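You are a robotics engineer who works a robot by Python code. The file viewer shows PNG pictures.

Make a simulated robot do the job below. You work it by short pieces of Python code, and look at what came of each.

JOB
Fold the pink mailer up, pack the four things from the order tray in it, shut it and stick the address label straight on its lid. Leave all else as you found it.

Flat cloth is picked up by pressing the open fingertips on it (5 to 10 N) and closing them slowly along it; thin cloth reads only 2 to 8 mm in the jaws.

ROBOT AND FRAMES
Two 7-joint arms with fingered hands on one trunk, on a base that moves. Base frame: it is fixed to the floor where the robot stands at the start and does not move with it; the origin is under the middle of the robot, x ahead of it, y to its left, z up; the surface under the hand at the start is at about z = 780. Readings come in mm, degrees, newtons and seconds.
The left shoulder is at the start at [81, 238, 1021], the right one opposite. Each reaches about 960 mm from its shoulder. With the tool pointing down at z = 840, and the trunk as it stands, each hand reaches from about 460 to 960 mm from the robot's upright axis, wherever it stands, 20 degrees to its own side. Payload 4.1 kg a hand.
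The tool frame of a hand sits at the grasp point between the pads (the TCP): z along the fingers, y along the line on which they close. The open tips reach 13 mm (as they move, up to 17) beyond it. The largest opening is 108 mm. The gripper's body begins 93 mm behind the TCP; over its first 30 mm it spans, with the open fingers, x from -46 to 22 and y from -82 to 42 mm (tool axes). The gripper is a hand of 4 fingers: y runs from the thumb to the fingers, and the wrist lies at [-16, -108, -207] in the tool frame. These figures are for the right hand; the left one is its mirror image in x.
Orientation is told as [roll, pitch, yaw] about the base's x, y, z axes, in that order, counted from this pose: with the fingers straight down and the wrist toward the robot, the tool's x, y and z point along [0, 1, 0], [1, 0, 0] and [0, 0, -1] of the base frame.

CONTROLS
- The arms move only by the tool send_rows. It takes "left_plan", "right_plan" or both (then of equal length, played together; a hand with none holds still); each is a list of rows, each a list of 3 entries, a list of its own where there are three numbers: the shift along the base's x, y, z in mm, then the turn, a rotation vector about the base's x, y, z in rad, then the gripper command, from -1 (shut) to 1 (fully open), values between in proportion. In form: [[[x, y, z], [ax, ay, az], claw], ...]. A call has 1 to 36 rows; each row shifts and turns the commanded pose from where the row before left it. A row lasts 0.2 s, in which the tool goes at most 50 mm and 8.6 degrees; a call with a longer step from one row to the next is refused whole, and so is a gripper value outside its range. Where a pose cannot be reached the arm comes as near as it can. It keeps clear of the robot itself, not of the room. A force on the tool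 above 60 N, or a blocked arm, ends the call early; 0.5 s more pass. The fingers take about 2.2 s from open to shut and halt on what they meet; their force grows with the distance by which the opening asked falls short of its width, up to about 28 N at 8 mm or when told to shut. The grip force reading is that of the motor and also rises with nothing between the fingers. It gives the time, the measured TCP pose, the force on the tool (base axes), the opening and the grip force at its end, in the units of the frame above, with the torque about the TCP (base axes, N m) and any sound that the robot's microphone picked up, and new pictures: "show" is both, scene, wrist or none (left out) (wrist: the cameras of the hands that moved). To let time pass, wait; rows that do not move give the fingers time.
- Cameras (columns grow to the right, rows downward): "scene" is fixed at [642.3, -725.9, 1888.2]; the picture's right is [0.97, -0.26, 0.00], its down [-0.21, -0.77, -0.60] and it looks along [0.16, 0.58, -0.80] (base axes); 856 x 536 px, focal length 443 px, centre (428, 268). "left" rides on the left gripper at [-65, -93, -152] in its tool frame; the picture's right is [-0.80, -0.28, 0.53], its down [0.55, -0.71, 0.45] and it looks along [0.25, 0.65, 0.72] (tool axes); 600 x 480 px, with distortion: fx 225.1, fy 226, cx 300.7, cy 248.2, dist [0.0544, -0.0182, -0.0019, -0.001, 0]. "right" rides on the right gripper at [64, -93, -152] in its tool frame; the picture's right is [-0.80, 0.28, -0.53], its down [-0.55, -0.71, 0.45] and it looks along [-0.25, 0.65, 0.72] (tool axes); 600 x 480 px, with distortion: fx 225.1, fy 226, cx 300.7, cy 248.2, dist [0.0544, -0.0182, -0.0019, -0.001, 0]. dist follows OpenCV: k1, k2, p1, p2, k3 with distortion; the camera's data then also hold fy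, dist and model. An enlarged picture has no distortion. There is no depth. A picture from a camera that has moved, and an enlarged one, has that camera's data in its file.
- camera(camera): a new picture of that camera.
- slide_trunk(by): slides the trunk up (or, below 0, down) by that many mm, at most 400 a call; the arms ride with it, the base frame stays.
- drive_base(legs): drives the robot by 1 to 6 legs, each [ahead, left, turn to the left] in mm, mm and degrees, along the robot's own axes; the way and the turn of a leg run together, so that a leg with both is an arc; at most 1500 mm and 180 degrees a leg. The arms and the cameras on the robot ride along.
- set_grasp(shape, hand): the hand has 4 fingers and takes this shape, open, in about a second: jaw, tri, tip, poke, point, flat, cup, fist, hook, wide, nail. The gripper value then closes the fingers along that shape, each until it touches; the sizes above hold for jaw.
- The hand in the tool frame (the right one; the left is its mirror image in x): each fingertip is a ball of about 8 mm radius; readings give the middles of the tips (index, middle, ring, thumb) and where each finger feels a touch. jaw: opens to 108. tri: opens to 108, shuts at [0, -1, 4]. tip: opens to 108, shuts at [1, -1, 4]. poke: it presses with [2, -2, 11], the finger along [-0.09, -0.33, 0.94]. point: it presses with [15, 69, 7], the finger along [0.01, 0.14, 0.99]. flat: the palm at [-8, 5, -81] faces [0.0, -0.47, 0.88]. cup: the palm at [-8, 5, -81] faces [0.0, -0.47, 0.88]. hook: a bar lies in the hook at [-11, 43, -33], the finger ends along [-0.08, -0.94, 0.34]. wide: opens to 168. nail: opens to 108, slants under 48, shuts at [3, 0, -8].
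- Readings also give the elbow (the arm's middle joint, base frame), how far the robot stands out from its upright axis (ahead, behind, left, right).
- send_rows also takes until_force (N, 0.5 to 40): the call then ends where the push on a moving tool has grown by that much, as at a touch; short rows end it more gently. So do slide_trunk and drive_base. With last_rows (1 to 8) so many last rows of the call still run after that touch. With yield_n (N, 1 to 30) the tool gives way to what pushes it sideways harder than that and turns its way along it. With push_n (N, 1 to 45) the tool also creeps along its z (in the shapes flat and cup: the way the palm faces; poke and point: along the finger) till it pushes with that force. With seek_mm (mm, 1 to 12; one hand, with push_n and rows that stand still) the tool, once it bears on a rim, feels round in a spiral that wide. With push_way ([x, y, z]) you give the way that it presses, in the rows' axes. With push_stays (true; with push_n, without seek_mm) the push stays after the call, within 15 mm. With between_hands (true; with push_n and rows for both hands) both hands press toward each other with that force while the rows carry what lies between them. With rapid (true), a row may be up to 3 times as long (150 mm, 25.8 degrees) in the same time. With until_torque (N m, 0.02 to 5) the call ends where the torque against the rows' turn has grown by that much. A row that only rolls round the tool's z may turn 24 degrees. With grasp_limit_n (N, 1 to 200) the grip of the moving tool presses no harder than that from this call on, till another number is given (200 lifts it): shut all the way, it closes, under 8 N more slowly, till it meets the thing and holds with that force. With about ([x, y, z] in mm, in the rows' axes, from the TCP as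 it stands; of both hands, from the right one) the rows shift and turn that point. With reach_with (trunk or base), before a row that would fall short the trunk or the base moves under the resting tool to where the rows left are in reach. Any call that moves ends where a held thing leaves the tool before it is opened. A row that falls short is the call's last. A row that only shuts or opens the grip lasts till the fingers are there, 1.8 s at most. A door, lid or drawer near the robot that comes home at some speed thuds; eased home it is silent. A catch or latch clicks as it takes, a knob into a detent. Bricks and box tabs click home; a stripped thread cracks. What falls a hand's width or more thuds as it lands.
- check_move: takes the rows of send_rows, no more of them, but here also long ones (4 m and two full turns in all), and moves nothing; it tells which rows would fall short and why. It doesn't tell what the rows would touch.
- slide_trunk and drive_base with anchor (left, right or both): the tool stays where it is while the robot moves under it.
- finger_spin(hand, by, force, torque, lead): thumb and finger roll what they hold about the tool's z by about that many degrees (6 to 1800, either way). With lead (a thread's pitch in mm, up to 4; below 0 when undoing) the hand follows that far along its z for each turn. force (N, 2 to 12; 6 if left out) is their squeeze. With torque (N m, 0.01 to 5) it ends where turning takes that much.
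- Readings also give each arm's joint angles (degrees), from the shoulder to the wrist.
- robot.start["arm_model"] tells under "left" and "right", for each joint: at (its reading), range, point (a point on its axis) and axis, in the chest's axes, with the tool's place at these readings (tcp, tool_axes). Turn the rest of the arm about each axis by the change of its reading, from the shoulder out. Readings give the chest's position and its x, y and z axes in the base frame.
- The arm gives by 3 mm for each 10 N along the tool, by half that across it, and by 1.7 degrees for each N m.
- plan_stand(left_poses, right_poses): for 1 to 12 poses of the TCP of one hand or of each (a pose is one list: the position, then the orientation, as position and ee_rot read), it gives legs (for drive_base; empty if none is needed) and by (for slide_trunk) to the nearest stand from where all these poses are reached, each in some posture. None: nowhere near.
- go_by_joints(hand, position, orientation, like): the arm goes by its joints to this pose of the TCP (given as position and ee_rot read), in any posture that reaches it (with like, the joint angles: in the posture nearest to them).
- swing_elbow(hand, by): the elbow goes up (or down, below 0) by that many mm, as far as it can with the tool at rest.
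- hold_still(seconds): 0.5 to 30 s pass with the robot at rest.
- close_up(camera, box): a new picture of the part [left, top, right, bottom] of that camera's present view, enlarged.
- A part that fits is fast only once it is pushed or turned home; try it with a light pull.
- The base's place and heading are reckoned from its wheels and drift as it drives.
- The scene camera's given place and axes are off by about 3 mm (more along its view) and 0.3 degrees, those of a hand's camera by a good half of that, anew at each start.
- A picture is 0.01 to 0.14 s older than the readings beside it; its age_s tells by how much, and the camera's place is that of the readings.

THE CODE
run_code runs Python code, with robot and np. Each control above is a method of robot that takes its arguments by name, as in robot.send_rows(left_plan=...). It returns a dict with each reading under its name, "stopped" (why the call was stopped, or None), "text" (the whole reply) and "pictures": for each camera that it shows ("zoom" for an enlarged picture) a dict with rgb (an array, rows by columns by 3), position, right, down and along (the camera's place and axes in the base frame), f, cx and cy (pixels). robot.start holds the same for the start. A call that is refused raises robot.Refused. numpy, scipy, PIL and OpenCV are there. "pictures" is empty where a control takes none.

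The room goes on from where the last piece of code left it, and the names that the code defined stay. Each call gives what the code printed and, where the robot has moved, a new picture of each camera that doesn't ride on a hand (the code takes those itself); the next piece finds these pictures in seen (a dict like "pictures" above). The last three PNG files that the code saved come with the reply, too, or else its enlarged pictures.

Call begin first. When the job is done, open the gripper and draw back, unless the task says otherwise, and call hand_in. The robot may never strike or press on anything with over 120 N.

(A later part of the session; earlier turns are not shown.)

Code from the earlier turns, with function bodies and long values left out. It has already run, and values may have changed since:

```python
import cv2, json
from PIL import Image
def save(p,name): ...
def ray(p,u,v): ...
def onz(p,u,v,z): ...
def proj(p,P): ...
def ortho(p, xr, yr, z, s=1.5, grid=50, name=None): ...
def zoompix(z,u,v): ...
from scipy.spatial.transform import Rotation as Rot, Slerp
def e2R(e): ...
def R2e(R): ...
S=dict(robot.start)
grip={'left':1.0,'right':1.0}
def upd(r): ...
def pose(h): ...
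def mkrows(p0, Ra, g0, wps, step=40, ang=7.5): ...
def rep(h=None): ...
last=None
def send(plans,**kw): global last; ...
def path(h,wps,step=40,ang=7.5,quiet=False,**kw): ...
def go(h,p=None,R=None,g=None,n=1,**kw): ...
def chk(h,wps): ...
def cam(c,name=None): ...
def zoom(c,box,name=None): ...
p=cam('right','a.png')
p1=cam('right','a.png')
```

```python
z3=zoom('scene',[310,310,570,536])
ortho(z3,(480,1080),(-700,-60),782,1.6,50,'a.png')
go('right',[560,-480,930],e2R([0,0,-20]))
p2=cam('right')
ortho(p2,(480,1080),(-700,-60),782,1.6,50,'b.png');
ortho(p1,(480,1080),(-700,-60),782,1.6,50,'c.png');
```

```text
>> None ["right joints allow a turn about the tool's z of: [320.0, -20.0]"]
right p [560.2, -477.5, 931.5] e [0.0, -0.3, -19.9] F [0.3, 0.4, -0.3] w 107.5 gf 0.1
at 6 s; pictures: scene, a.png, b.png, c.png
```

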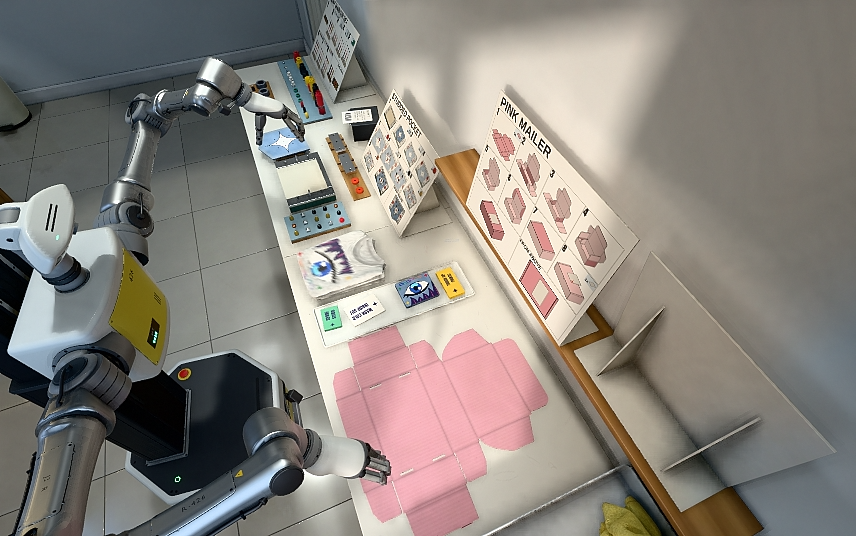

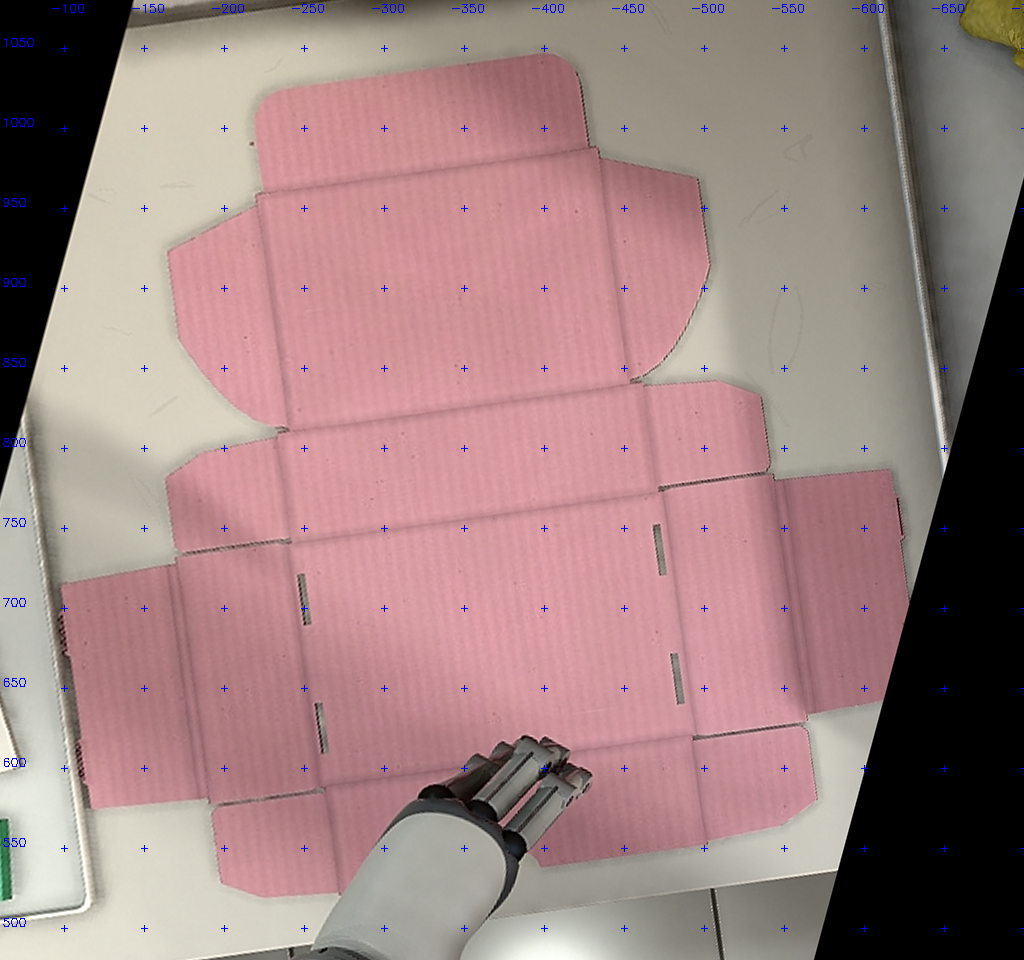

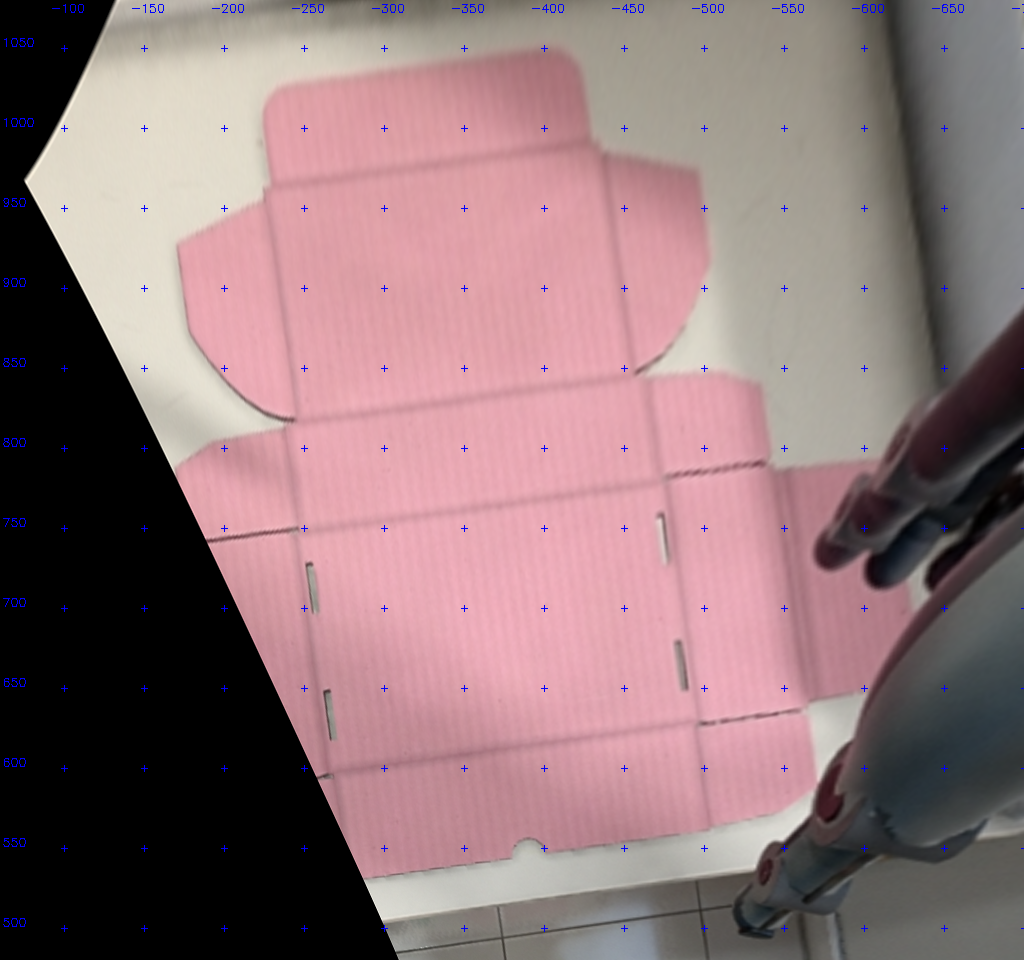

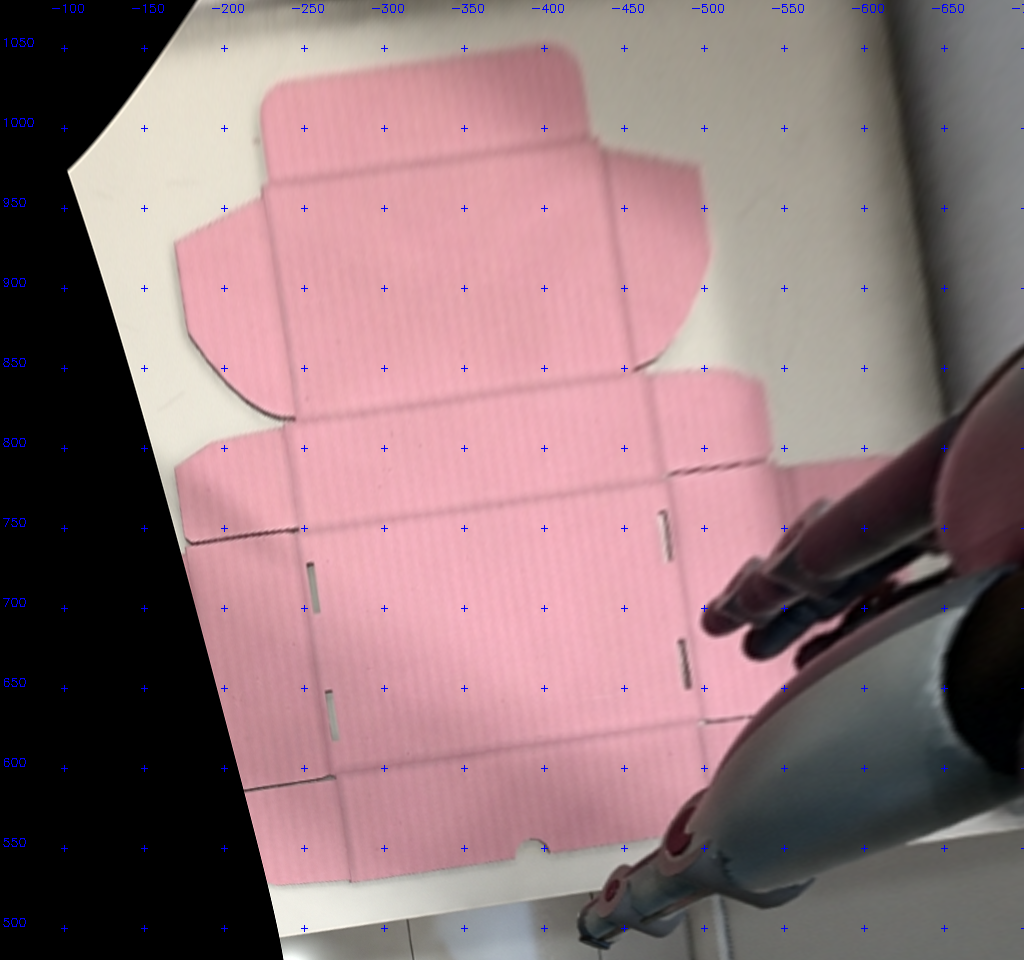

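```python
TH=np.radians(7.9)
RT=Rot.from_rotvec([0,0,TH]).as_matrix()
def T(u,v,z): return RT@np.array([u,v,z],float)
def iT(p): return RT.T@np.array(p,float)
def ET(r,p,y): return RT@e2R([r,p,y])
go('right',[540,-280,1020],e2R([0,0,0]))
print(S['stands out'],S['right_elbow'])
r=upd(robot.drive_base(legs=[[60,-350,0],[0,0,7.8]])); print(r['text'])
```

```text
>> None ["right joints allow a turn about the tool's z of: [320.0, -30.0]"]
right p [537.5, -279.3, 1019.5] e [-0.1, 0.0, -0.5] F [0.3, -0.5, 0.3] w 107.5 gf 0.0
[619.0, 289.0, 686.0, 634.0] [213.4, -551.3, 1214.9]
time: 11.1
left_position: [505.1, 153.5, 1055.2]
left_ee_rot: [-0.1, 0.1, 7.7]
left_contact_force: [-0.2, 0.6, -0.1]
left_wrist_torque: [0.04, 0.0, -0.02]
left_gripper_width: 107.7
left_grip_force: 0.1
left_shape: jaw
left_fingertips: [[-8.8, 61.0, 3.6], [9.7, 62.3, 3.6], [27.1, 61.7, -0.3], [7.3, -60.8, 1.3]]
left_joint angles: [28.4, 96.5, 8.3, 123.6, 91.9, -87.1, 42.3]
left_elbow: [118.5, 268.4, 1091.6]
right_position: [631.7, -560.0, 1019.0]
right_ee_rot: [0.0, 0.1, 7.6]
right_contact_force: [0.1, -0.2, 0.5]
right_wrist_torque: [0.0, 0.01, 0.05]
right_gripper_width: 107.5
right_grip_force: 0.0
right_shape: jaw
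right_fingertips: [[8.2, 60.3, 3.6], [-10.6, 62.4, 3.6], [-27.5, 61.9, 0.1], [-6.7, -60.4, 2.0]]
right_joint angles: [117.3, 90.2, -93.7, 113.8, -88.1, 69.6, -130.7]
right_elbow: [347.4, -874.7, 1214.2]
trunk travel left (down, up): [-525.0, 415.0]
robot x, y, heading: [62.0, -352.1, 7.8]
stands out: [620.0, 289.0, 686.0, 634.0]
chest position: [63.7, -355.3, 1017.9]
chest axes: [[0.9912, 0.1326, -0.0029], [-0.1326, 0.9912, 0.0], [0.0029, 0.0004, 1.0]]
at 11 s; pictures: scene
```

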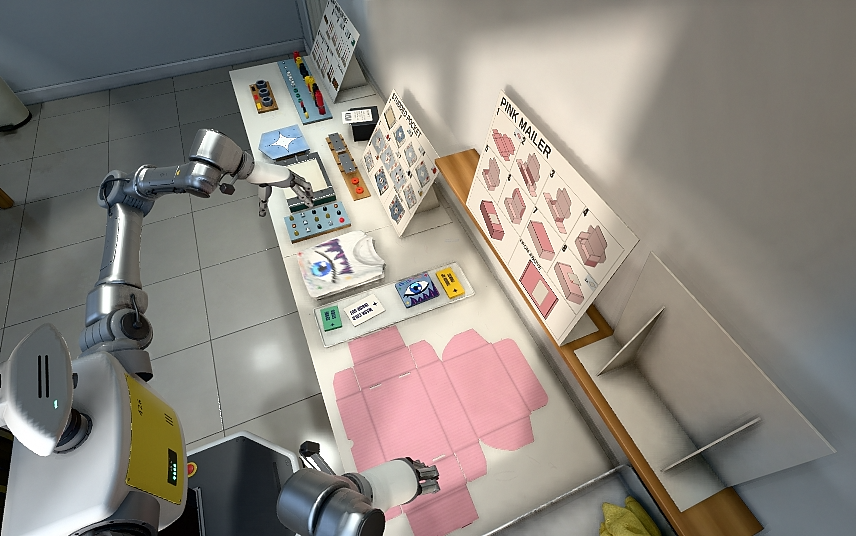

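```python
CMD={}
def sync(h=None):
    for hh in ([h] if h else ['left','right']):
        p,R=pose(hh); CMD[hh]=(RT.T@p,RT.T@R)
sync()
def tp(h):
    p,R=pose(h); return RT.T@p,RT.T@R
def E(r,p,y): return e2R([r,p,y])
def rep(h=None):
    for hh in ([h] if h else ['left','right']):
        p,R=tp(hh)
        print(hh[0].upper(),'p',p.round(1),'e',R2e(R).round(1),'F',(RT.T@np.array(S[hh+'_contact_force'])).round(1),'w',S[hh+'_gripper_width'],'gf',S[hh+'_grip_force'],'q',np.round(S[hh+'_joint angles']).astype(int).tolist(),'so',S['stands out'][3])
def rowsB(rows): return [[(RT@np.array(a)).tolist(),(RT@np.array(b)).tolist(),float(np.clip(c,-1,1))] for a,b,c in rows]
def send(plans,quiet=False,**kw):
    # plans in table frame
    global last
    n=max(len(v) for v in plans.values())
    for h in plans:
        while len(plans[h])<n: plans[h].append([[0,0,0],[0,0,0],plans[h][-1][2]])
    for i in range(0,n,36):
        r=upd(robot.send_rows(**{h+'_plan':rowsB(v[i:i+36]) for h,v in plans.items()},**kw)); last=r
        for h,v in plans.items():
            grip[h]=v[i:i+36][-1][2]
            p,R=CMD[h]
            for a,b,c in v[i:i+36]: p=p+np.array(a); R=Rot.from_rotvec(b).as_matrix()@R
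            CMD[h]=(p,R)
        extra=[l for l in r['text'].split('\n') if not l.startswith(('time','left_','right_','trunk travel','robot x','stands out','chest ')) and 'joints allow' not in l]
        extra+=[l for l in r['text'].split('\n') if 'touch' in l and l.startswith(('left_','right_'))]
        if r['stopped'] or extra: print('>>',r['stopped'],extra)
        if r['stopped'] or 'push_n' in kw or 'yield_n' in kw:
            for h in plans: sync(h)
        else:
            for h in plans:
                e=np.linalg.norm(tp(h)[0]-CMD[h][0])
                if e>6: print('!! off by',h,(tp(h)[0]-CMD[h][0]).round(1))
        if r['stopped']: break
    if not quiet:
        for h in plans: rep(h)
    return r
def path(h,wps,step=40,ang=7.5,**kw):
    p,R=CMD[h]; return send({h:mkrows(p,R,grip[h],wps,step,ang)},**kw)
def go(h,p=None,R=None,g=None,n=1,**kw): return path(h,[(p,R,g,n)],**kw)
def mv(h,d,**kw): return go(h,CMD[h][0]+np.array(d,float),**kw)
def chk(h,wps):
    p,R=CMD[h]; rows=mkrows(p,R,grip[h],wps,1e4,90)
    r=robot.check_move(**{h+'_plan':rowsB(rows)}); print(r['text'].split('fingertips')[0]); return r
def toT(p):
    q=dict(p)
    for k in('position','right','down','along'): q[k]=RT.T@np.array(p[k],float)
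    return q
def cam(c,name=None):
    p=toT(robot.camera(camera=c)['pictures'][c])
    if name: save(p,name)
    return p
def zoom(c,box,name=None):
    p=toT(robot.close_up(camera=c,box=[int(b) for b in box])['pictures']['zoom'])
    if name: save(p,name)
    return p
def shape(h,s):
    r=upd(robot.set_grasp(shape=s,hand=h)); grip[h]=1.0; print(h,s,S[h+'_fingertips'],r['stopped'])
AM=robot.start['arm_model']
def chest():
    return RT.T@np.array(S['chest position']), RT.T@np.array(S['chest axes']).T
def fk(h,q,ch=None):
    m=AM[h]; c,Rc=ch or chest(); R=Rc.copy(); t=c.copy(); pts=[];axs=[]
    for i in range(7):
        a=np.array(m['axis'][i]); a=a/np.linalg.norm(a); p=np.array(m['point'][i])
        pts.append(R@p+t); axs.append(R@a)
        Ri=Rot.from_rotvec(a*np.radians(q[i]-m['at'][i])).as_matrix()
        t=t+R@(p-Ri@p); R=R@Ri
    return R@np.array(m['tcp'])+t, R@np.array(m['tool_axes']).T, np.array(pts), np.array(axs)
for h in('left','right'):
    p,R,pts,_=fk(h,S[h+'_joint angles']); print(p,R2e(R),tp(h)[0]); print(pts, (pts[5:]-p)@R)
shape('right','nail')
go('right',g=-0.3,n=6)
print(S['right_fingertips'])
p=cam('right','a.png'); zoom('right',[230,190,400,370],'b.png');
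```

```text
[ 516.91   80.54 1058.35] [-0.03 -0.09 -0.29] [ 521.4    82.62 1055.2 ]
[[  81.67 -196.61 1018.41]
 [  92.37 -123.76 1020.99]
 [ 102.97  -10.52 1036.63]
 [ 153.27  249.02 1091.18]
 [ 234.78  200.89 1147.68]
 [ 408.44   97.42 1265.07]
 [ 441.56   97.26 1221.23]] [[  16.21 -108.23 -206.9 ]
 [  16.25  -75.17 -163.01]]
[ 543.98 -644.43 1021.9 ] [-0.09 -0.07 -0.31] [ 548.74 -641.51 1019.  ]
[[  80.05 -527.91 1018.01]
 [  99.01 -592.19 1048.23]
 [ 128.25 -692.81 1095.26]
 [ 224.48 -915.37 1213.83]
 [ 317.17 -861.06 1238.61]
 [ 435.48 -659.67 1228.76]
 [ 468.56 -659.96 1184.9 ]] [[ -16.16 -108.18 -206.97]
 [ -16.2   -75.14 -163.07]]
right nail [[1.1, 61.3, 2.8], [-9.8, -3.1, -44.1], [-27.1, -7.0, -57.7], [-6.7, -60.4, 2.0]] None
R p [ 548.4 -641.2 1019.1] e [ 0.   0.1 -0.3] F [ 0.5  0.3 -0.1] w 38.9 gf 0.1 q [117, 90, -94, 114, -88, 70, -131] so 633.0
[[0.8, 26.7, -8.0], [-9.6, -4.3, -51.5], [-27.6, -8.5, -58.7], [-1.6, -27.3, -9.3]]
at 19 s; pictures: scene, a.png, b.png
```

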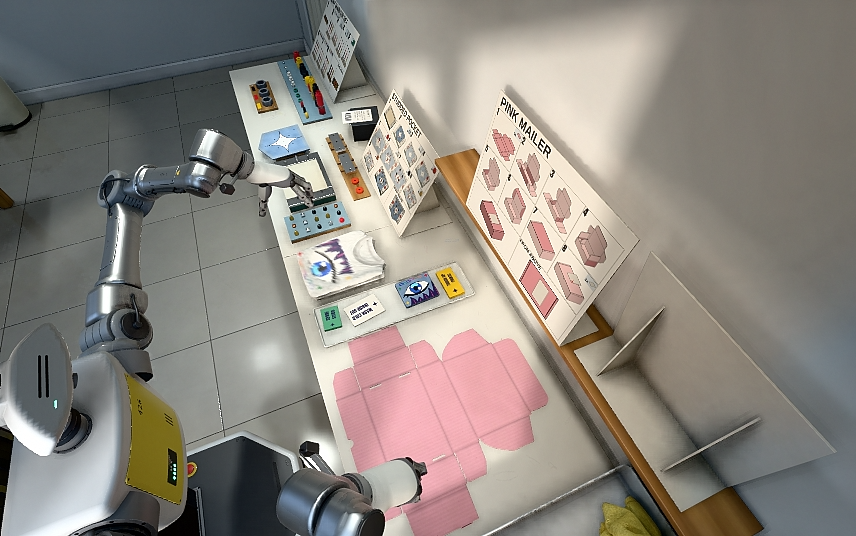

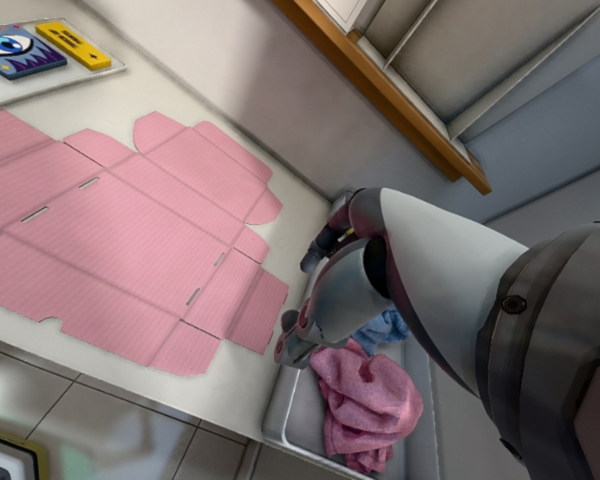

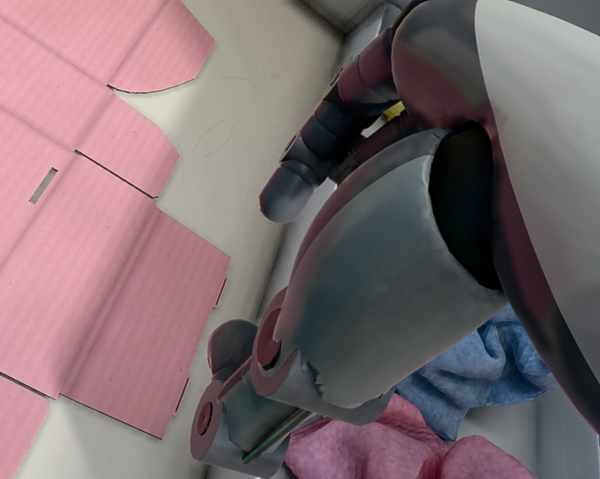

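```python
go('right',[600,-600,900],E(0,0,0))
chk('left',[([600,-330,900],E(0,0,-50),None)])
path('left',[([560,-200,1030],E(0,0,-20),None),([600,-330,900],E(0,0,-50),None)])
p=cam('left','a.png'); uv=proj(p,tp('right')[0]); print(uv)
zoom('left',[uv[0]-80,uv[1]-90,uv[0]+80,uv[1]+40],'b.png');
```

```text
R p [ 600.8 -597.6  902.7] e [ 0.   0.1 -0.3] F [ 0.1 -1.   0. ] w 39.1 gf 0.0 q [107, 78, -98, 113, -102, 59, -116] so 599.0
every row is in reach
left 
L p [ 598.4 -332.8  901.7] e [  0.    0.2 -50.2] F [-0.   0.6 -0.2] w 107.7 gf 0.1 q [67, 44, -45, 123, 68, -82, 35] so 602.0
[365.79  77.65]
Traceback (most recent call last):
  File "code11", line 5, in <module>
    zoom('left',[uv[0]-80,uv[1]-90,uv[0]+80,uv[1]+40],'b.png');
    ~~~~^^^^^^^^^^^^^^^^^^^^^^^^^^^^^^^^^^^^^^^^^^^^^^^^^^^^^^
  File "code10", line 56, in zoom
    p=toT(robot.close_up(camera=c,box=[int(b) for b in box])['pictures']['zoom'])
          ~~~~~~~~~~~~~~^^^^^^^^^^^^^^^^^^^^^^^^^^^^^^^^^^^^
Refused: -12 is not a number from 0 to 480
at 24 s; pictures: scene, a.png
```

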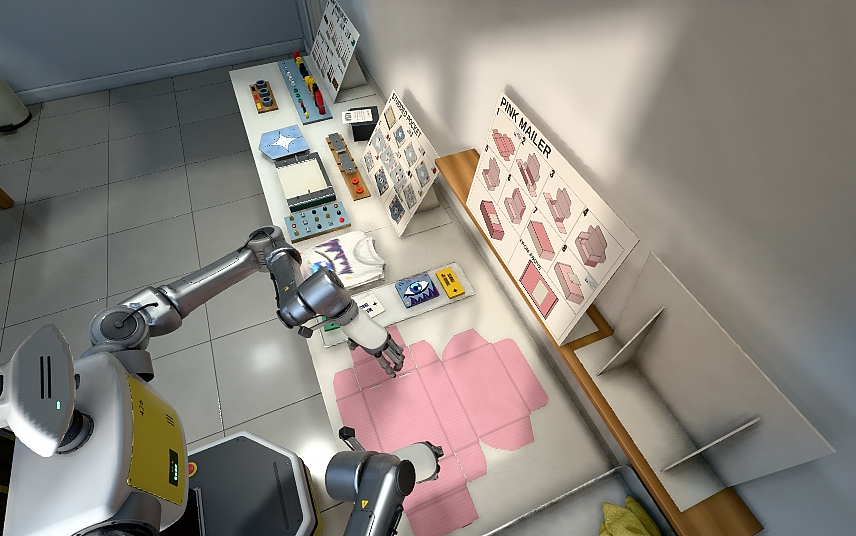

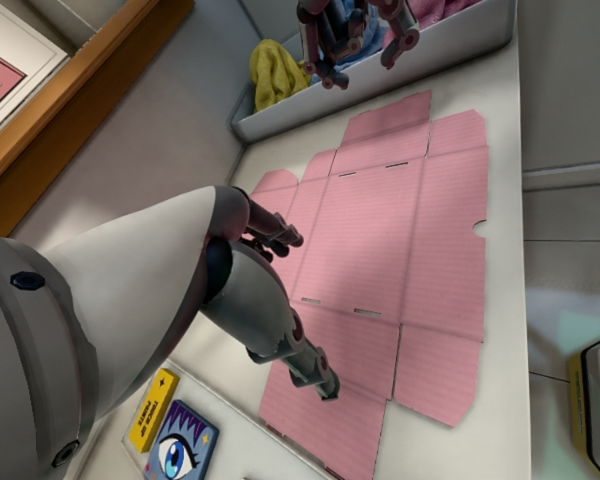

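```python
def upright(p,P,size,W=900,H=700):
    o=np.array(p['position']); a=np.array(P,float)-o; d=np.linalg.norm(a); a/=d
    r=np.cross(a,[0,0,1.]); 
    if np.linalg.norm(r)<0.1: r=np.array([0,-1.,0]); r-=a*(r@a)
    r/=np.linalg.norm(r); dn=np.cross(a,r); f=W*d/size
    vv,uu=np.mgrid[0:H,0:W]
    D=a+((uu-W/2)/f)[...,None]*r+((vv-H/2)/f)[...,None]*dn
    q=dict(position=o,right=r,down=dn,along=a,f=f,cx=W/2,cy=H/2)
    return q,o+D*d
def render(p,PP):
    uv=np.nan_to_num(proj(p,PP),nan=-10).astype(np.float32)
    h,w=p['rgb'].shape[:2]
    m=(uv[...,0]>1)&(uv[...,1]>1)&(uv[...,0]<w-2)&(uv[...,1]<h-2)
    return cv2.remap(p['rgb'],uv[...,0],uv[...,1],cv2.INTER_CUBIC),m,uv
def view(c,P,size,name=None,W=900,H=700):
    p=cam(c); q,PP=upright(p,P,size,W,H)
    im,m,uv=render(p,PP); h,w=p['rgb'].shape[:2]
    if m.any():
        l,t=uv[m].min(0); r,b=uv[m].max(0)
        nx=1 if (r-l)<w/2.5 else 2; ny=1 if (b-t)<h/2.5 else 2
        for i in range(nx):
            for j in range(ny):
                bx=[max(0,l+(r-l)*i/nx-6),max(0,t+(b-t)*j/ny-6),min(w,l+(r-l)*(i+1)/nx+6),min(h,t+(b-t)*(j+1)/ny+6)]
                try:
                    z=zoom(c,bx); im2,m2,_=render(z,PP); im[m2]=im2[m2]
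                except robot.Refused as e: print(e)
    q['rgb']=im
    if name: save(q,name)
    return q
go('left',[560,-400,860],E(0,-15,-65))
view('left',tp('right')[0]+[0,0,40],220,'a.png')
go('right',g=-0.8,n=5); print(S['right_fingertips'])
view('left',tp('right')[0]+[0,0,40],220,'b.png');
go('right',g=0.2,n=5); print(S['right_fingertips'])
view('left',tp('right')[0]+[0,0,40],220,'c.png');
```

```text
L p [ 557.1 -402.1  862.2] e [ -0.3 -14.9 -65.2] F [-0.1  0.1  0.6] w 107.7 gf 0.1 q [56, 39, -46, 129, 58, -66, 26] so 602.0
R p [ 600.  -599.8  903.3] e [ 0.   0.  -0.3] F [0.  0.  0.1] w 10.6 gf 0.3 q [107, 78, -98, 113, -102, 59, -116] so 601.0
[[0.9, 12.8, -6.9], [-8.9, -4.6, -50.5], [-27.0, -8.0, -59.8], [1.5, -13.9, -8.9]]
R p [ 600.2 -599.6  903.2] e [ 0.   0.1 -0.3] F [ 0.4 -0.5 -0.1] w 64.9 gf 0.1 q [107, 78, -98, 113, -102, 59, -116] so 601.0
[[0.4, 40.4, 1.3], [-9.4, -2.9, -51.0], [-27.0, -8.0, -59.8], [-4.3, -40.0, 0.5]]
at 32 s; pictures: scene, a.png, b.png, c.png
```

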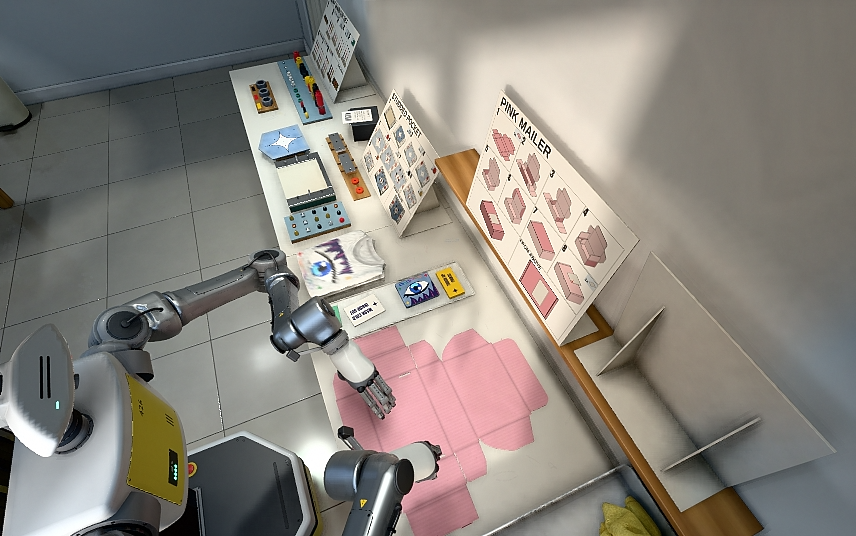

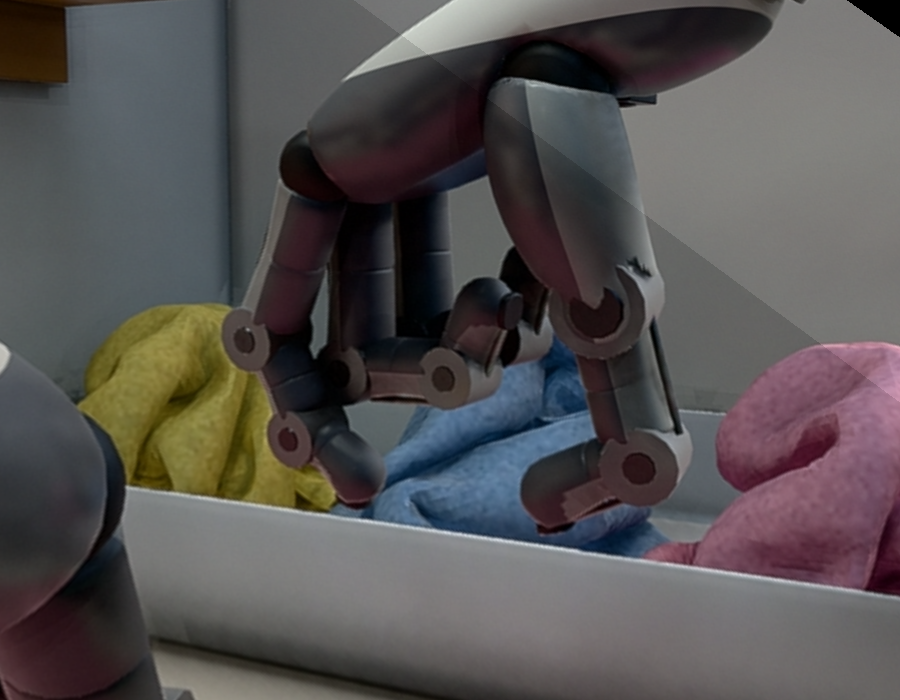

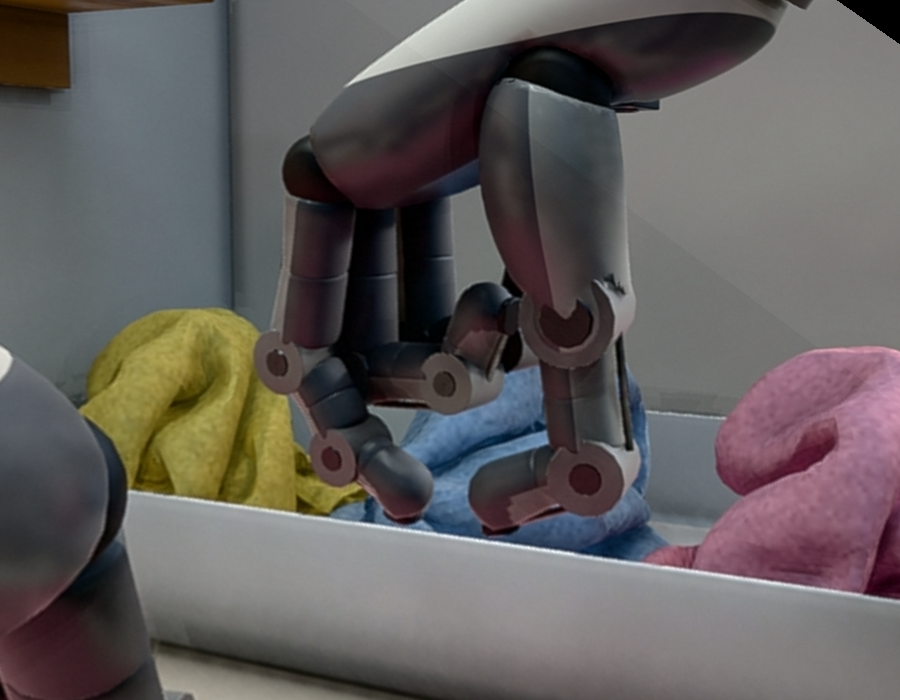

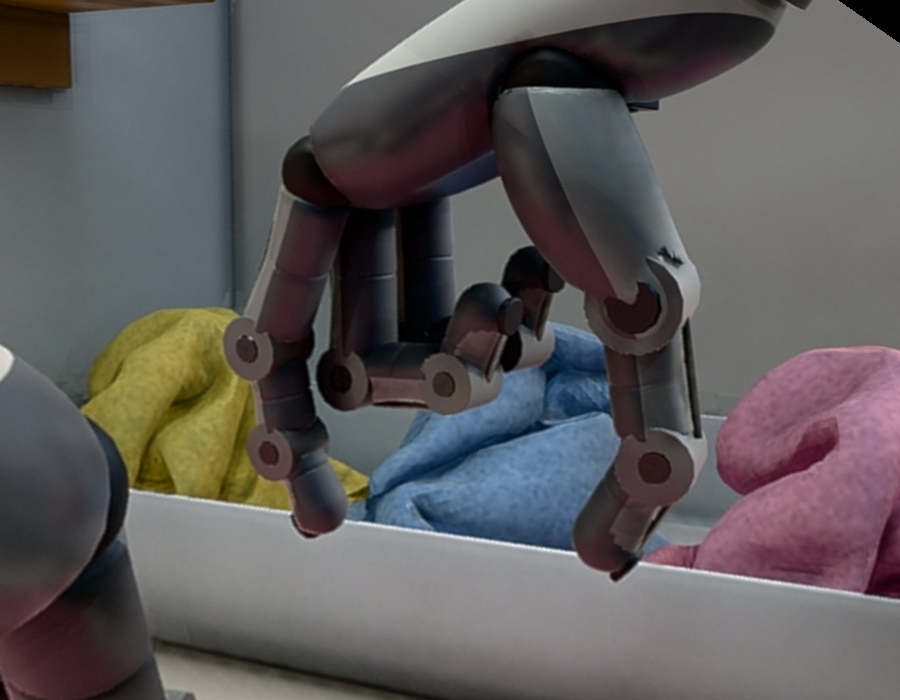

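```python
go('left',[640,-340,930],E(0,0,-40))
shape('left','poke')
go('right',[600,-640,960],E(0,0,0))
pl=cam('left'); ortho(pl,(430,1030),(-760,-160),782,1.6,50,'a.png')
pr=cam('right'); ortho(pr,(430,1030),(-760,-160),782,1.6,50,'b.png');
view('right',tp('left')[0]+[0,0,40],300,'c.png');
```

```text
L p [ 637.3 -338.2  933.1] e [  0.    0.2 -39.9] F [-0.9  0.   0.1] w 107.7 gf 0.0 q [72, 41, -45, 116, 66, -86, 42] so 601.0
left poke [[-1.5, 2.1, 3.6], [9.9, -3.6, -48.9], [26.5, -6.2, -54.2], [-5.9, -1.4, -41.9]] None
R p [ 600.9 -641.7  960.4] e [0.1 0.  0.1] F [0.3 0.6 0.2] w 64.4 gf 0.0 q [110, 85, -95, 109, -94, 62, -130] so 624.0
at 36 s; pictures: scene, a.png, b.png, c.png
```

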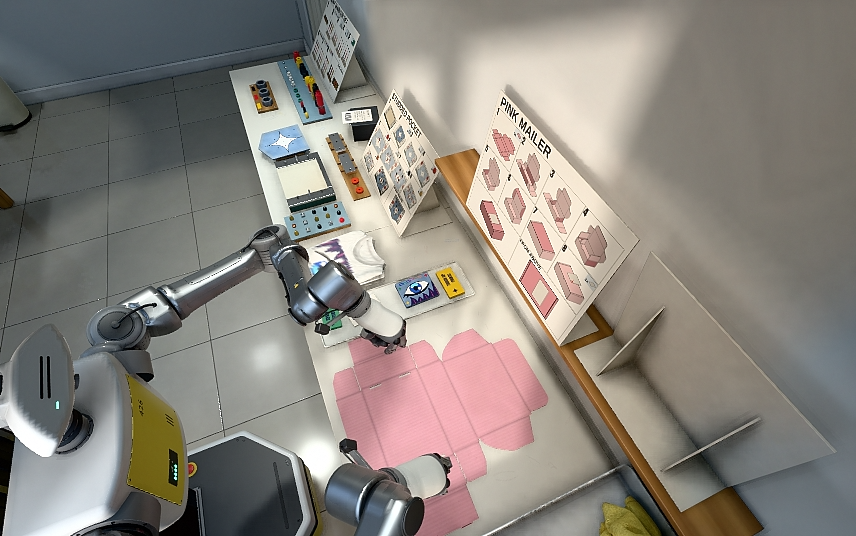

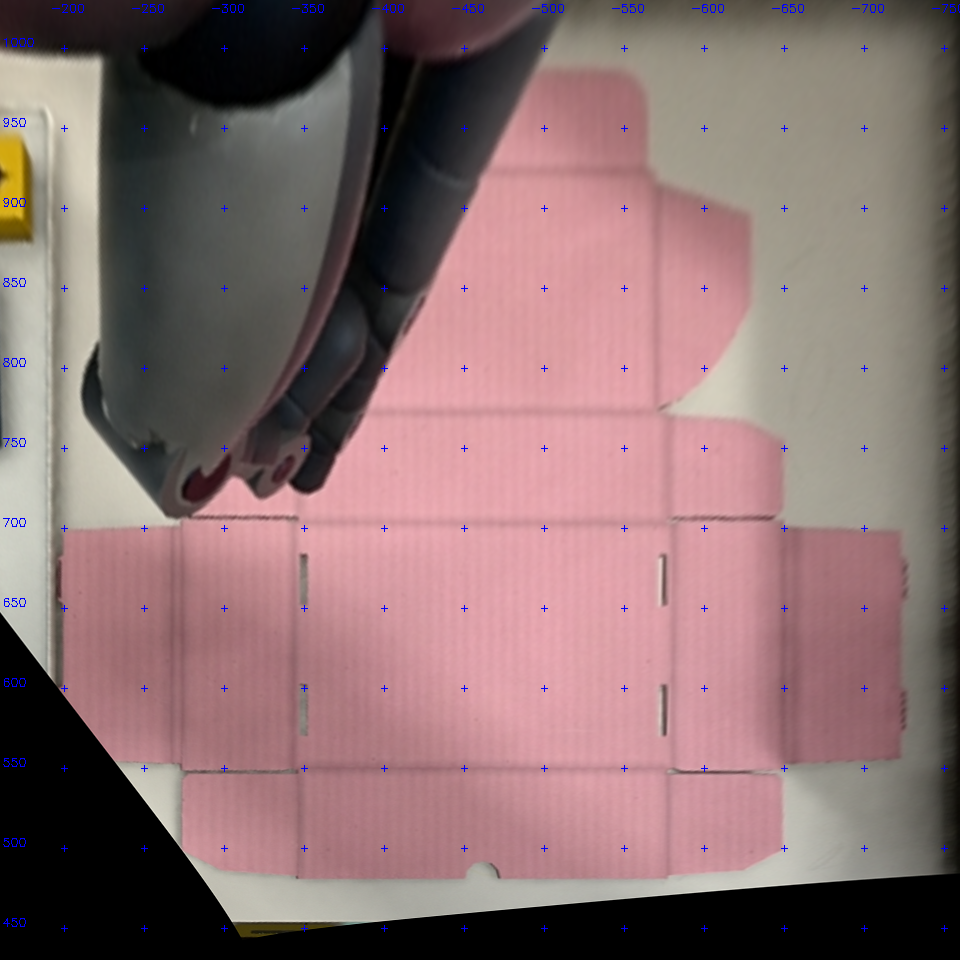

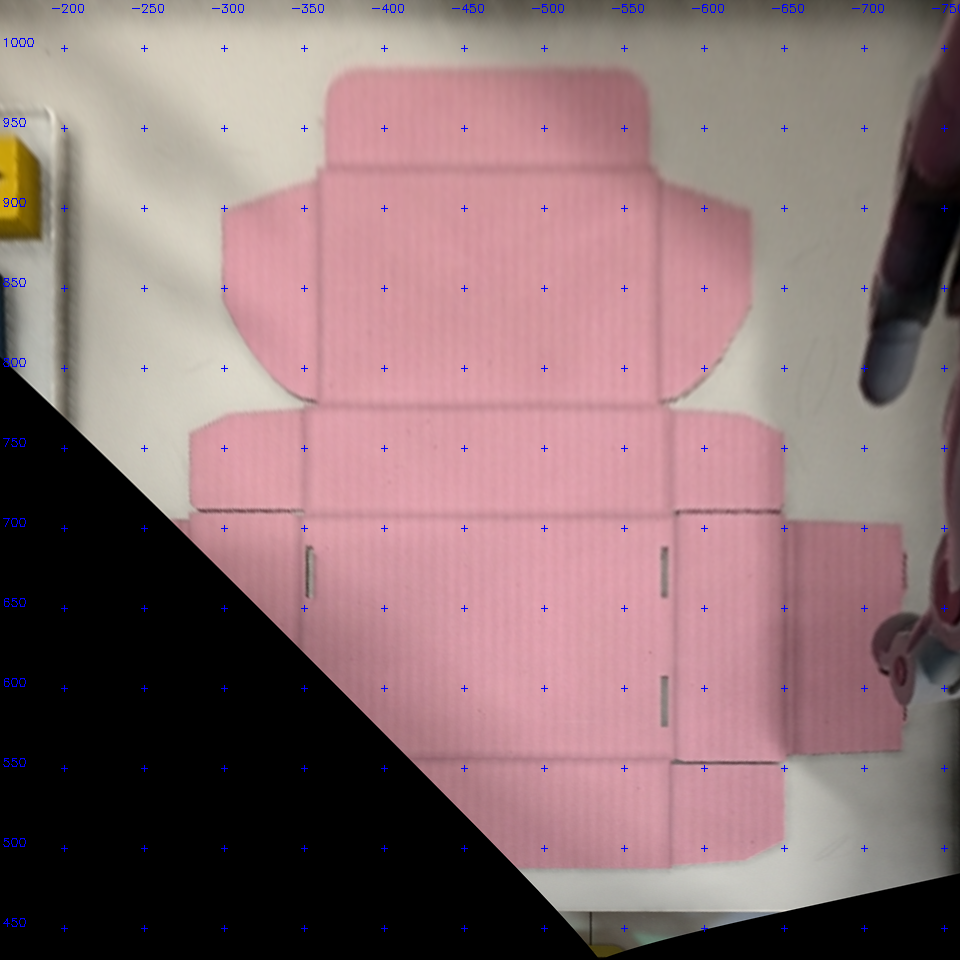

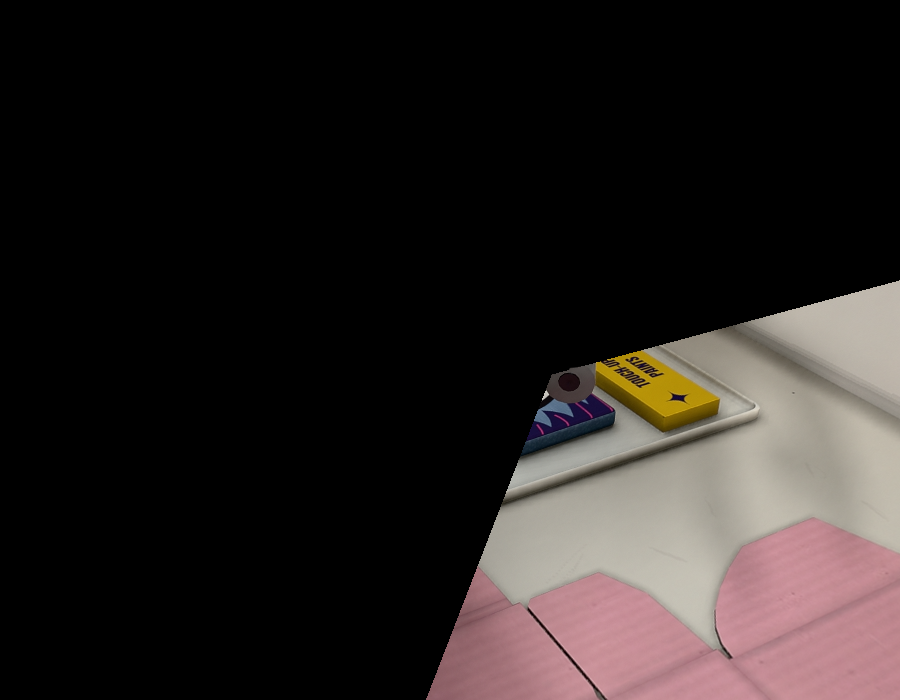

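```python
def tips(h):
    p,R=tp(h); return p+np.array(S[h+'_fingertips'])@R.T
def touch(h,d,f=2.0,step=2.0,**kw):
    return go(h,CMD[h][0]+np.array(d,float),step=step,until_force=f,**kw)
go('left',[780,-250,810],E(0,0,-20))
touch('left',[0,0,-25],2); print(tips('left')[0])
go('left',[780,-250,830]); go('left',[660,-400,810])
touch('left',[0,0,-25],2); print(tips('left')[0]); print(last['text'])
go('left',[660,-400,830])
```

```text
L p [ 779.  -249.3  812. ] e [  0.1   0.3 -20.4] F [ 0.1 -0.3  0. ] w 0.0 gf 0.1 q [64, 39, -50, 92, 51, -74, 39] so 624.0
>> stopped in row 13 (left hand): the force on the tool changed by as much as was asked; the commanded pose now lies on the row's line, as far along as the tool got ["stopped in row 13 (left hand): the force on the tool changed by as much as was asked; the commanded pose now lies on the row's line, as far along as the tool got", 'left_touch: [[-5.2, 6.1, 13.1], -, -, -]']
L p [ 779.  -250.2  791.3] e [  0.   0. -20.] F [-0.6  1.4  2.2] w 0.0 gf 0.0 q [62, 39, -50, 92, 49, -73, 40] so 623.0
[ 781.02 -253.75  787.8 ]
L p [ 780.4 -246.9  831.5] e [  0.1   0.1 -20. ] F [-0.2  0.4  0.4] w 0.0 gf 0.1 q [65, 39, -49, 93, 52, -76, 39] so 624.0
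L p [ 659.9 -401.7  810.2] e [  0.1   0.  -20. ] F [ 0.6 -0.8 -0.9] w 0.0 gf 0.0 q [65, 27, -56, 109, 40, -90, 62] so 624.0
>> stopped in row 10 (left hand): the force on the tool changed by as much as was asked; the commanded pose now lies on the row's line, as far along as the tool got ["stopped in row 10 (left hand): the force on the tool changed by as much as was asked; the commanded pose now lies on the row's line, as far along as the tool got"]
L p [ 658.7 -400.7  794.7] e [  0.    0.1 -20.1] F [-0.1  0.7 -0.4] w 0.0 gf 0.0 q [63, 27, -57, 108, 38, -88, 61] so 624.0
[ 656.84 -402.83  792.  ]
time: 45.2
left_position: [707.5, -306.4, 794.7]
left_ee_rot: [0.0, 0.1, -12.2]
left_contact_force: [-0.2, 0.7, -0.4]
left_wrist_torque: [-0.01, -0.02, 0.02]
left_gripper_width: 0.0
left_grip_force: 0.0
left_shape: poke
left_fingertips: [[-2.6, -1.0, 2.7], [9.9, -4.4, -51.3], [27.4, -7.9, -59.7], [-6.2, -3.1, -43.9]]
left_joint angles: [63.1, 27.1, -57.1, 108.5, 38.1, -88.3, 61.4]
left_elbow: [452.6, 23.1, 892.0]
right_position: [682.6, -552.7, 961.3]
right_ee_rot: [0.1, 0.0, 8.0]
right_contact_force: [0.0, -0.3, -0.8]
right_wrist_torque: [-0.03, -0.01, -0.01]
right_gripper_width: 64.4
right_grip_force: 0.1
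right_shape: nail
right_fingertips: [[0.4, 40.4, 1.3], [-9.4, -2.9, -51.0], [-27.0, -8.0, -59.8], [-3.4, -40.2, -0.7]]
right_joint angles: [109.7, 84.5, -95.3, 109.2, -93.8, 61.9, -129.5]
right_elbow: [388.1, -856.7, 1198.0]
left joints allow a turn about the tool's z of: [160.0, -120.0]
trunk travel left (down, up): [-525.0, 415.0]
robot x, y, heading: [62.0, -352.1, 7.8]
stands out: [699.0, 289.0, 386.0, 624.0]
chest position: [65.8, -356.4, 1018.0]
chest axes: [[0.9912, 0.1321, -0.0043], [-0.1321, 0.9912, 0.0013], [0.0044, -0.0007, 1.0]]
stopped in row 10 (left hand): the force on the tool changed by as much as was asked; the commanded pose now lies on the row's line, as far along as the tool got
L p [ 661.5 -399.9  830.1] e [ -0.2  -0.1 -20.2] F [ 0.3 -0.5 -1. ] w 0.0 gf 0.1 q [66, 27, -54, 109, 41, -91, 61] so 624.0
at 46 s; pictures: scene
```

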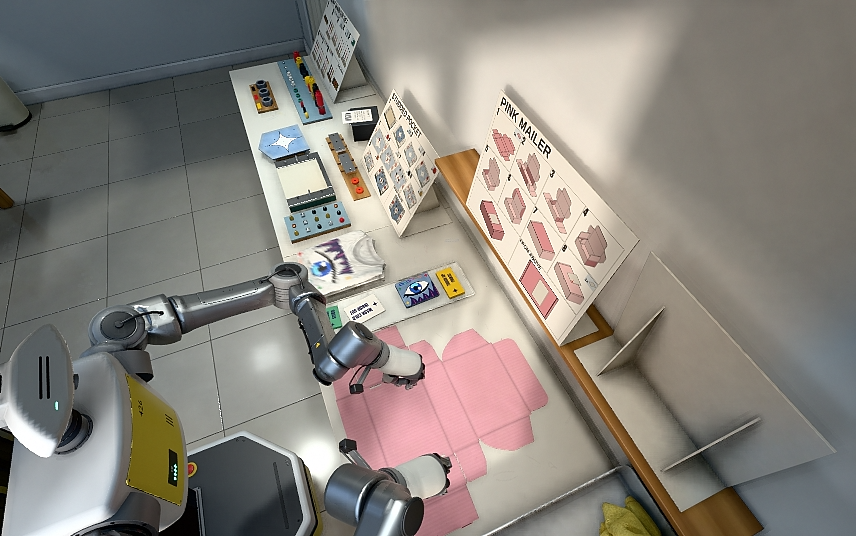

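```python
r=upd(robot.slide_trunk(by=130)); sync(); rep()
CAL={'left':[],'right':[]}
def elb():
    print('elbows',iT(S['left_elbow']).round(0),iT(S['right_elbow']).round(0),S['stands out'])
go('right',[560,-690,1080],E(0,0,0),quiet=True)
for P,e in [([620,-330,900],(0,0,-20)),([600,-350,860],(0,0,-55)),([680,-400,900],(0,10,0)),([600,-380,960],(0,15,-20)),([700,-330,870],(0,10,-60))]:
    go('left',P,E(*e)); elb(); robot.hold_still(seconds=0.5); CAL['left'].append(cam('left'))
go('left',[560,-150,980],E(0,0,-10))
for P,e in [([620,-600,900],(0,0,10)),([600,-580,860],(0,0,40)),([680,-530,900],(0,10,0)),([600,-540,960],(0,15,10)),([700,-600,870],(0,10,45))]:
    go('right',P,E(*e)); elb(); robot.hold_still(seconds=0.5); CAL['right'].append(cam('right'))
    if S['stands out'][3]>660: break
Image.fromarray(np.vstack([np.hstack([ortho(p,(520,740),(-610,-320),781,1.2,50) for p in CAL[h]]) for h in CAL])).save('a.png')
```

```text
L p [ 661.8 -399.2  960.7] e [  0.    0.1 -20.1] F [-0.2  0.   0.3] w 0.0 gf 0.0 q [66, 28, -55, 109, 42, -91, 61] so 624.0
R p [ 601.5 -642.7 1090.2] e [0.1 0.1 0.1] F [ 0.1  0.3 -0.1] w 64.4 gf 0.0 q [110, 84, -95, 109, -94, 62, -129] so 624.0
L p [ 620.1 -330.1  897.2] e [ -0.1  -0.1 -20.2] F [ 0.2 -1.  -0.6] w 0.0 gf 0.0 q [54, 36, -56, 121, 36, -89, 61] so 657.0
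elbows [414.  30. 992.] [ 204. -933. 1312.] [660.0, 289.0, 463.0, 657.0]
L p [ 600.5 -352.   860.2] e [  0.1   0.1 -55.2] F [ 0.  -0.5  0.1] w 0.0 gf 0.2 q [54, 40, -58, 118, 52, -67, 28] so 657.0
elbows [ 405.   52. 1005.] [ 204. -933. 1312.] [650.0, 289.0, 486.0, 657.0]
L p [ 679.8 -400.1  903.2] e [-0.2  9.8 -0.2] F [-0.2  0.6  0. ] w 0.0 gf 0.1 q [66, 21, -57, 96, 42, -98, 74] so 658.0
elbows [ 459.  -88. 1030.] [ 206. -933. 1313.] [729.0, 289.0, 341.0, 658.0]
L p [ 599.1 -378.8  962.5] e [  0.1  15.  -20. ] F [1.1 0.6 0.3] w 0.0 gf 0.0 q [69, 29, -53, 113, 59, -101, 65] so 657.0
elbows [ 469.  -39. 1066.] [ 205. -932. 1314.] [660.0, 289.0, 392.0, 657.0]
L p [ 700.6 -331.7  871.6] e [  0.1   9.9 -60.3] F [ 0.5 -0.5 -0.3] w 0.0 gf 0.0 q [64, 33, -54, 92, 69, -74, 4] so 657.0
elbows [ 448.   -8. 1044.] [ 205. -932. 1314.] [756.0, 289.0, 430.0, 657.0]
L p [ 558.2 -150.7  980.6] e [-0.1 -0.4 -9.9] F [0.4 0.9 0. ] w 0.0 gf 0.0 q [46, 63, -38, 141, 52, -92, 66] so 656.0
R p [ 617.2 -599.8  900.2] e [-0.3  0.1  9.7] F [ 0.4 -0.9 -0.5] w 64.4 gf 0.0 q [93, 73, -100, 110, -116, 44, -118] so 599.0
elbows [ 322.  176. 1065.] [ 345. -878. 1263.] [671.0, 289.0, 615.0, 599.0]
R p [ 599.3 -579.4  860.6] e [-0.2 -0.3 40. ] F [0.8 0.2 1. ] w 64.4 gf 0.1 q [88, 72, -106, 104, -91, 23, -169] so 607.0
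elbows [ 322.  176. 1065.] [ 344. -886. 1237.] [647.0, 289.0, 615.0, 607.0]
R p [ 679.2 -531.6  899.6] e [-0.3  9.7  0.1] F [0.6 0.2 0.4] w 64.4 gf 0.1 q [98, 54, -105, 89, -98, 50, -119] so 504.0
elbows [ 322.  179. 1066.] [ 423. -781. 1270.] [740.0, 289.0, 616.0, 504.0]
R p [ 598.  -540.6  963.1] e [-0.3 14.8  9.8] F [0.1 0.3 0. ] w 64.4 gf 0.1 q [104, 64, -104, 102, -89, 56, -131] so 546.0
elbows [ 322.  179. 1066.] [ 379. -824. 1311.] [660.0, 289.0, 616.0, 546.0]
>> None ['right hand out of reach, approached as far as the arm can: row 4 (row 4: joint 7 at its end (1 is at the shoulder); short by 24.0 mm and 6.0 degrees)']
!! off by right [-40.3  24.5  34.6]
R p [ 659.7 -575.5  904.6] e [ 0.1 11.8 32.3] F [ 0.8 -0.2  0.6] w 64.4 gf 0.1 q [84, 64, -89, 88, -85, 50, -171] so 571.0
elbows [ 322.  175. 1066.] [ 384. -852. 1216.] [722.0, 289.0, 616.0, 571.0]
at 74 s; pictures: scene, a.png
```

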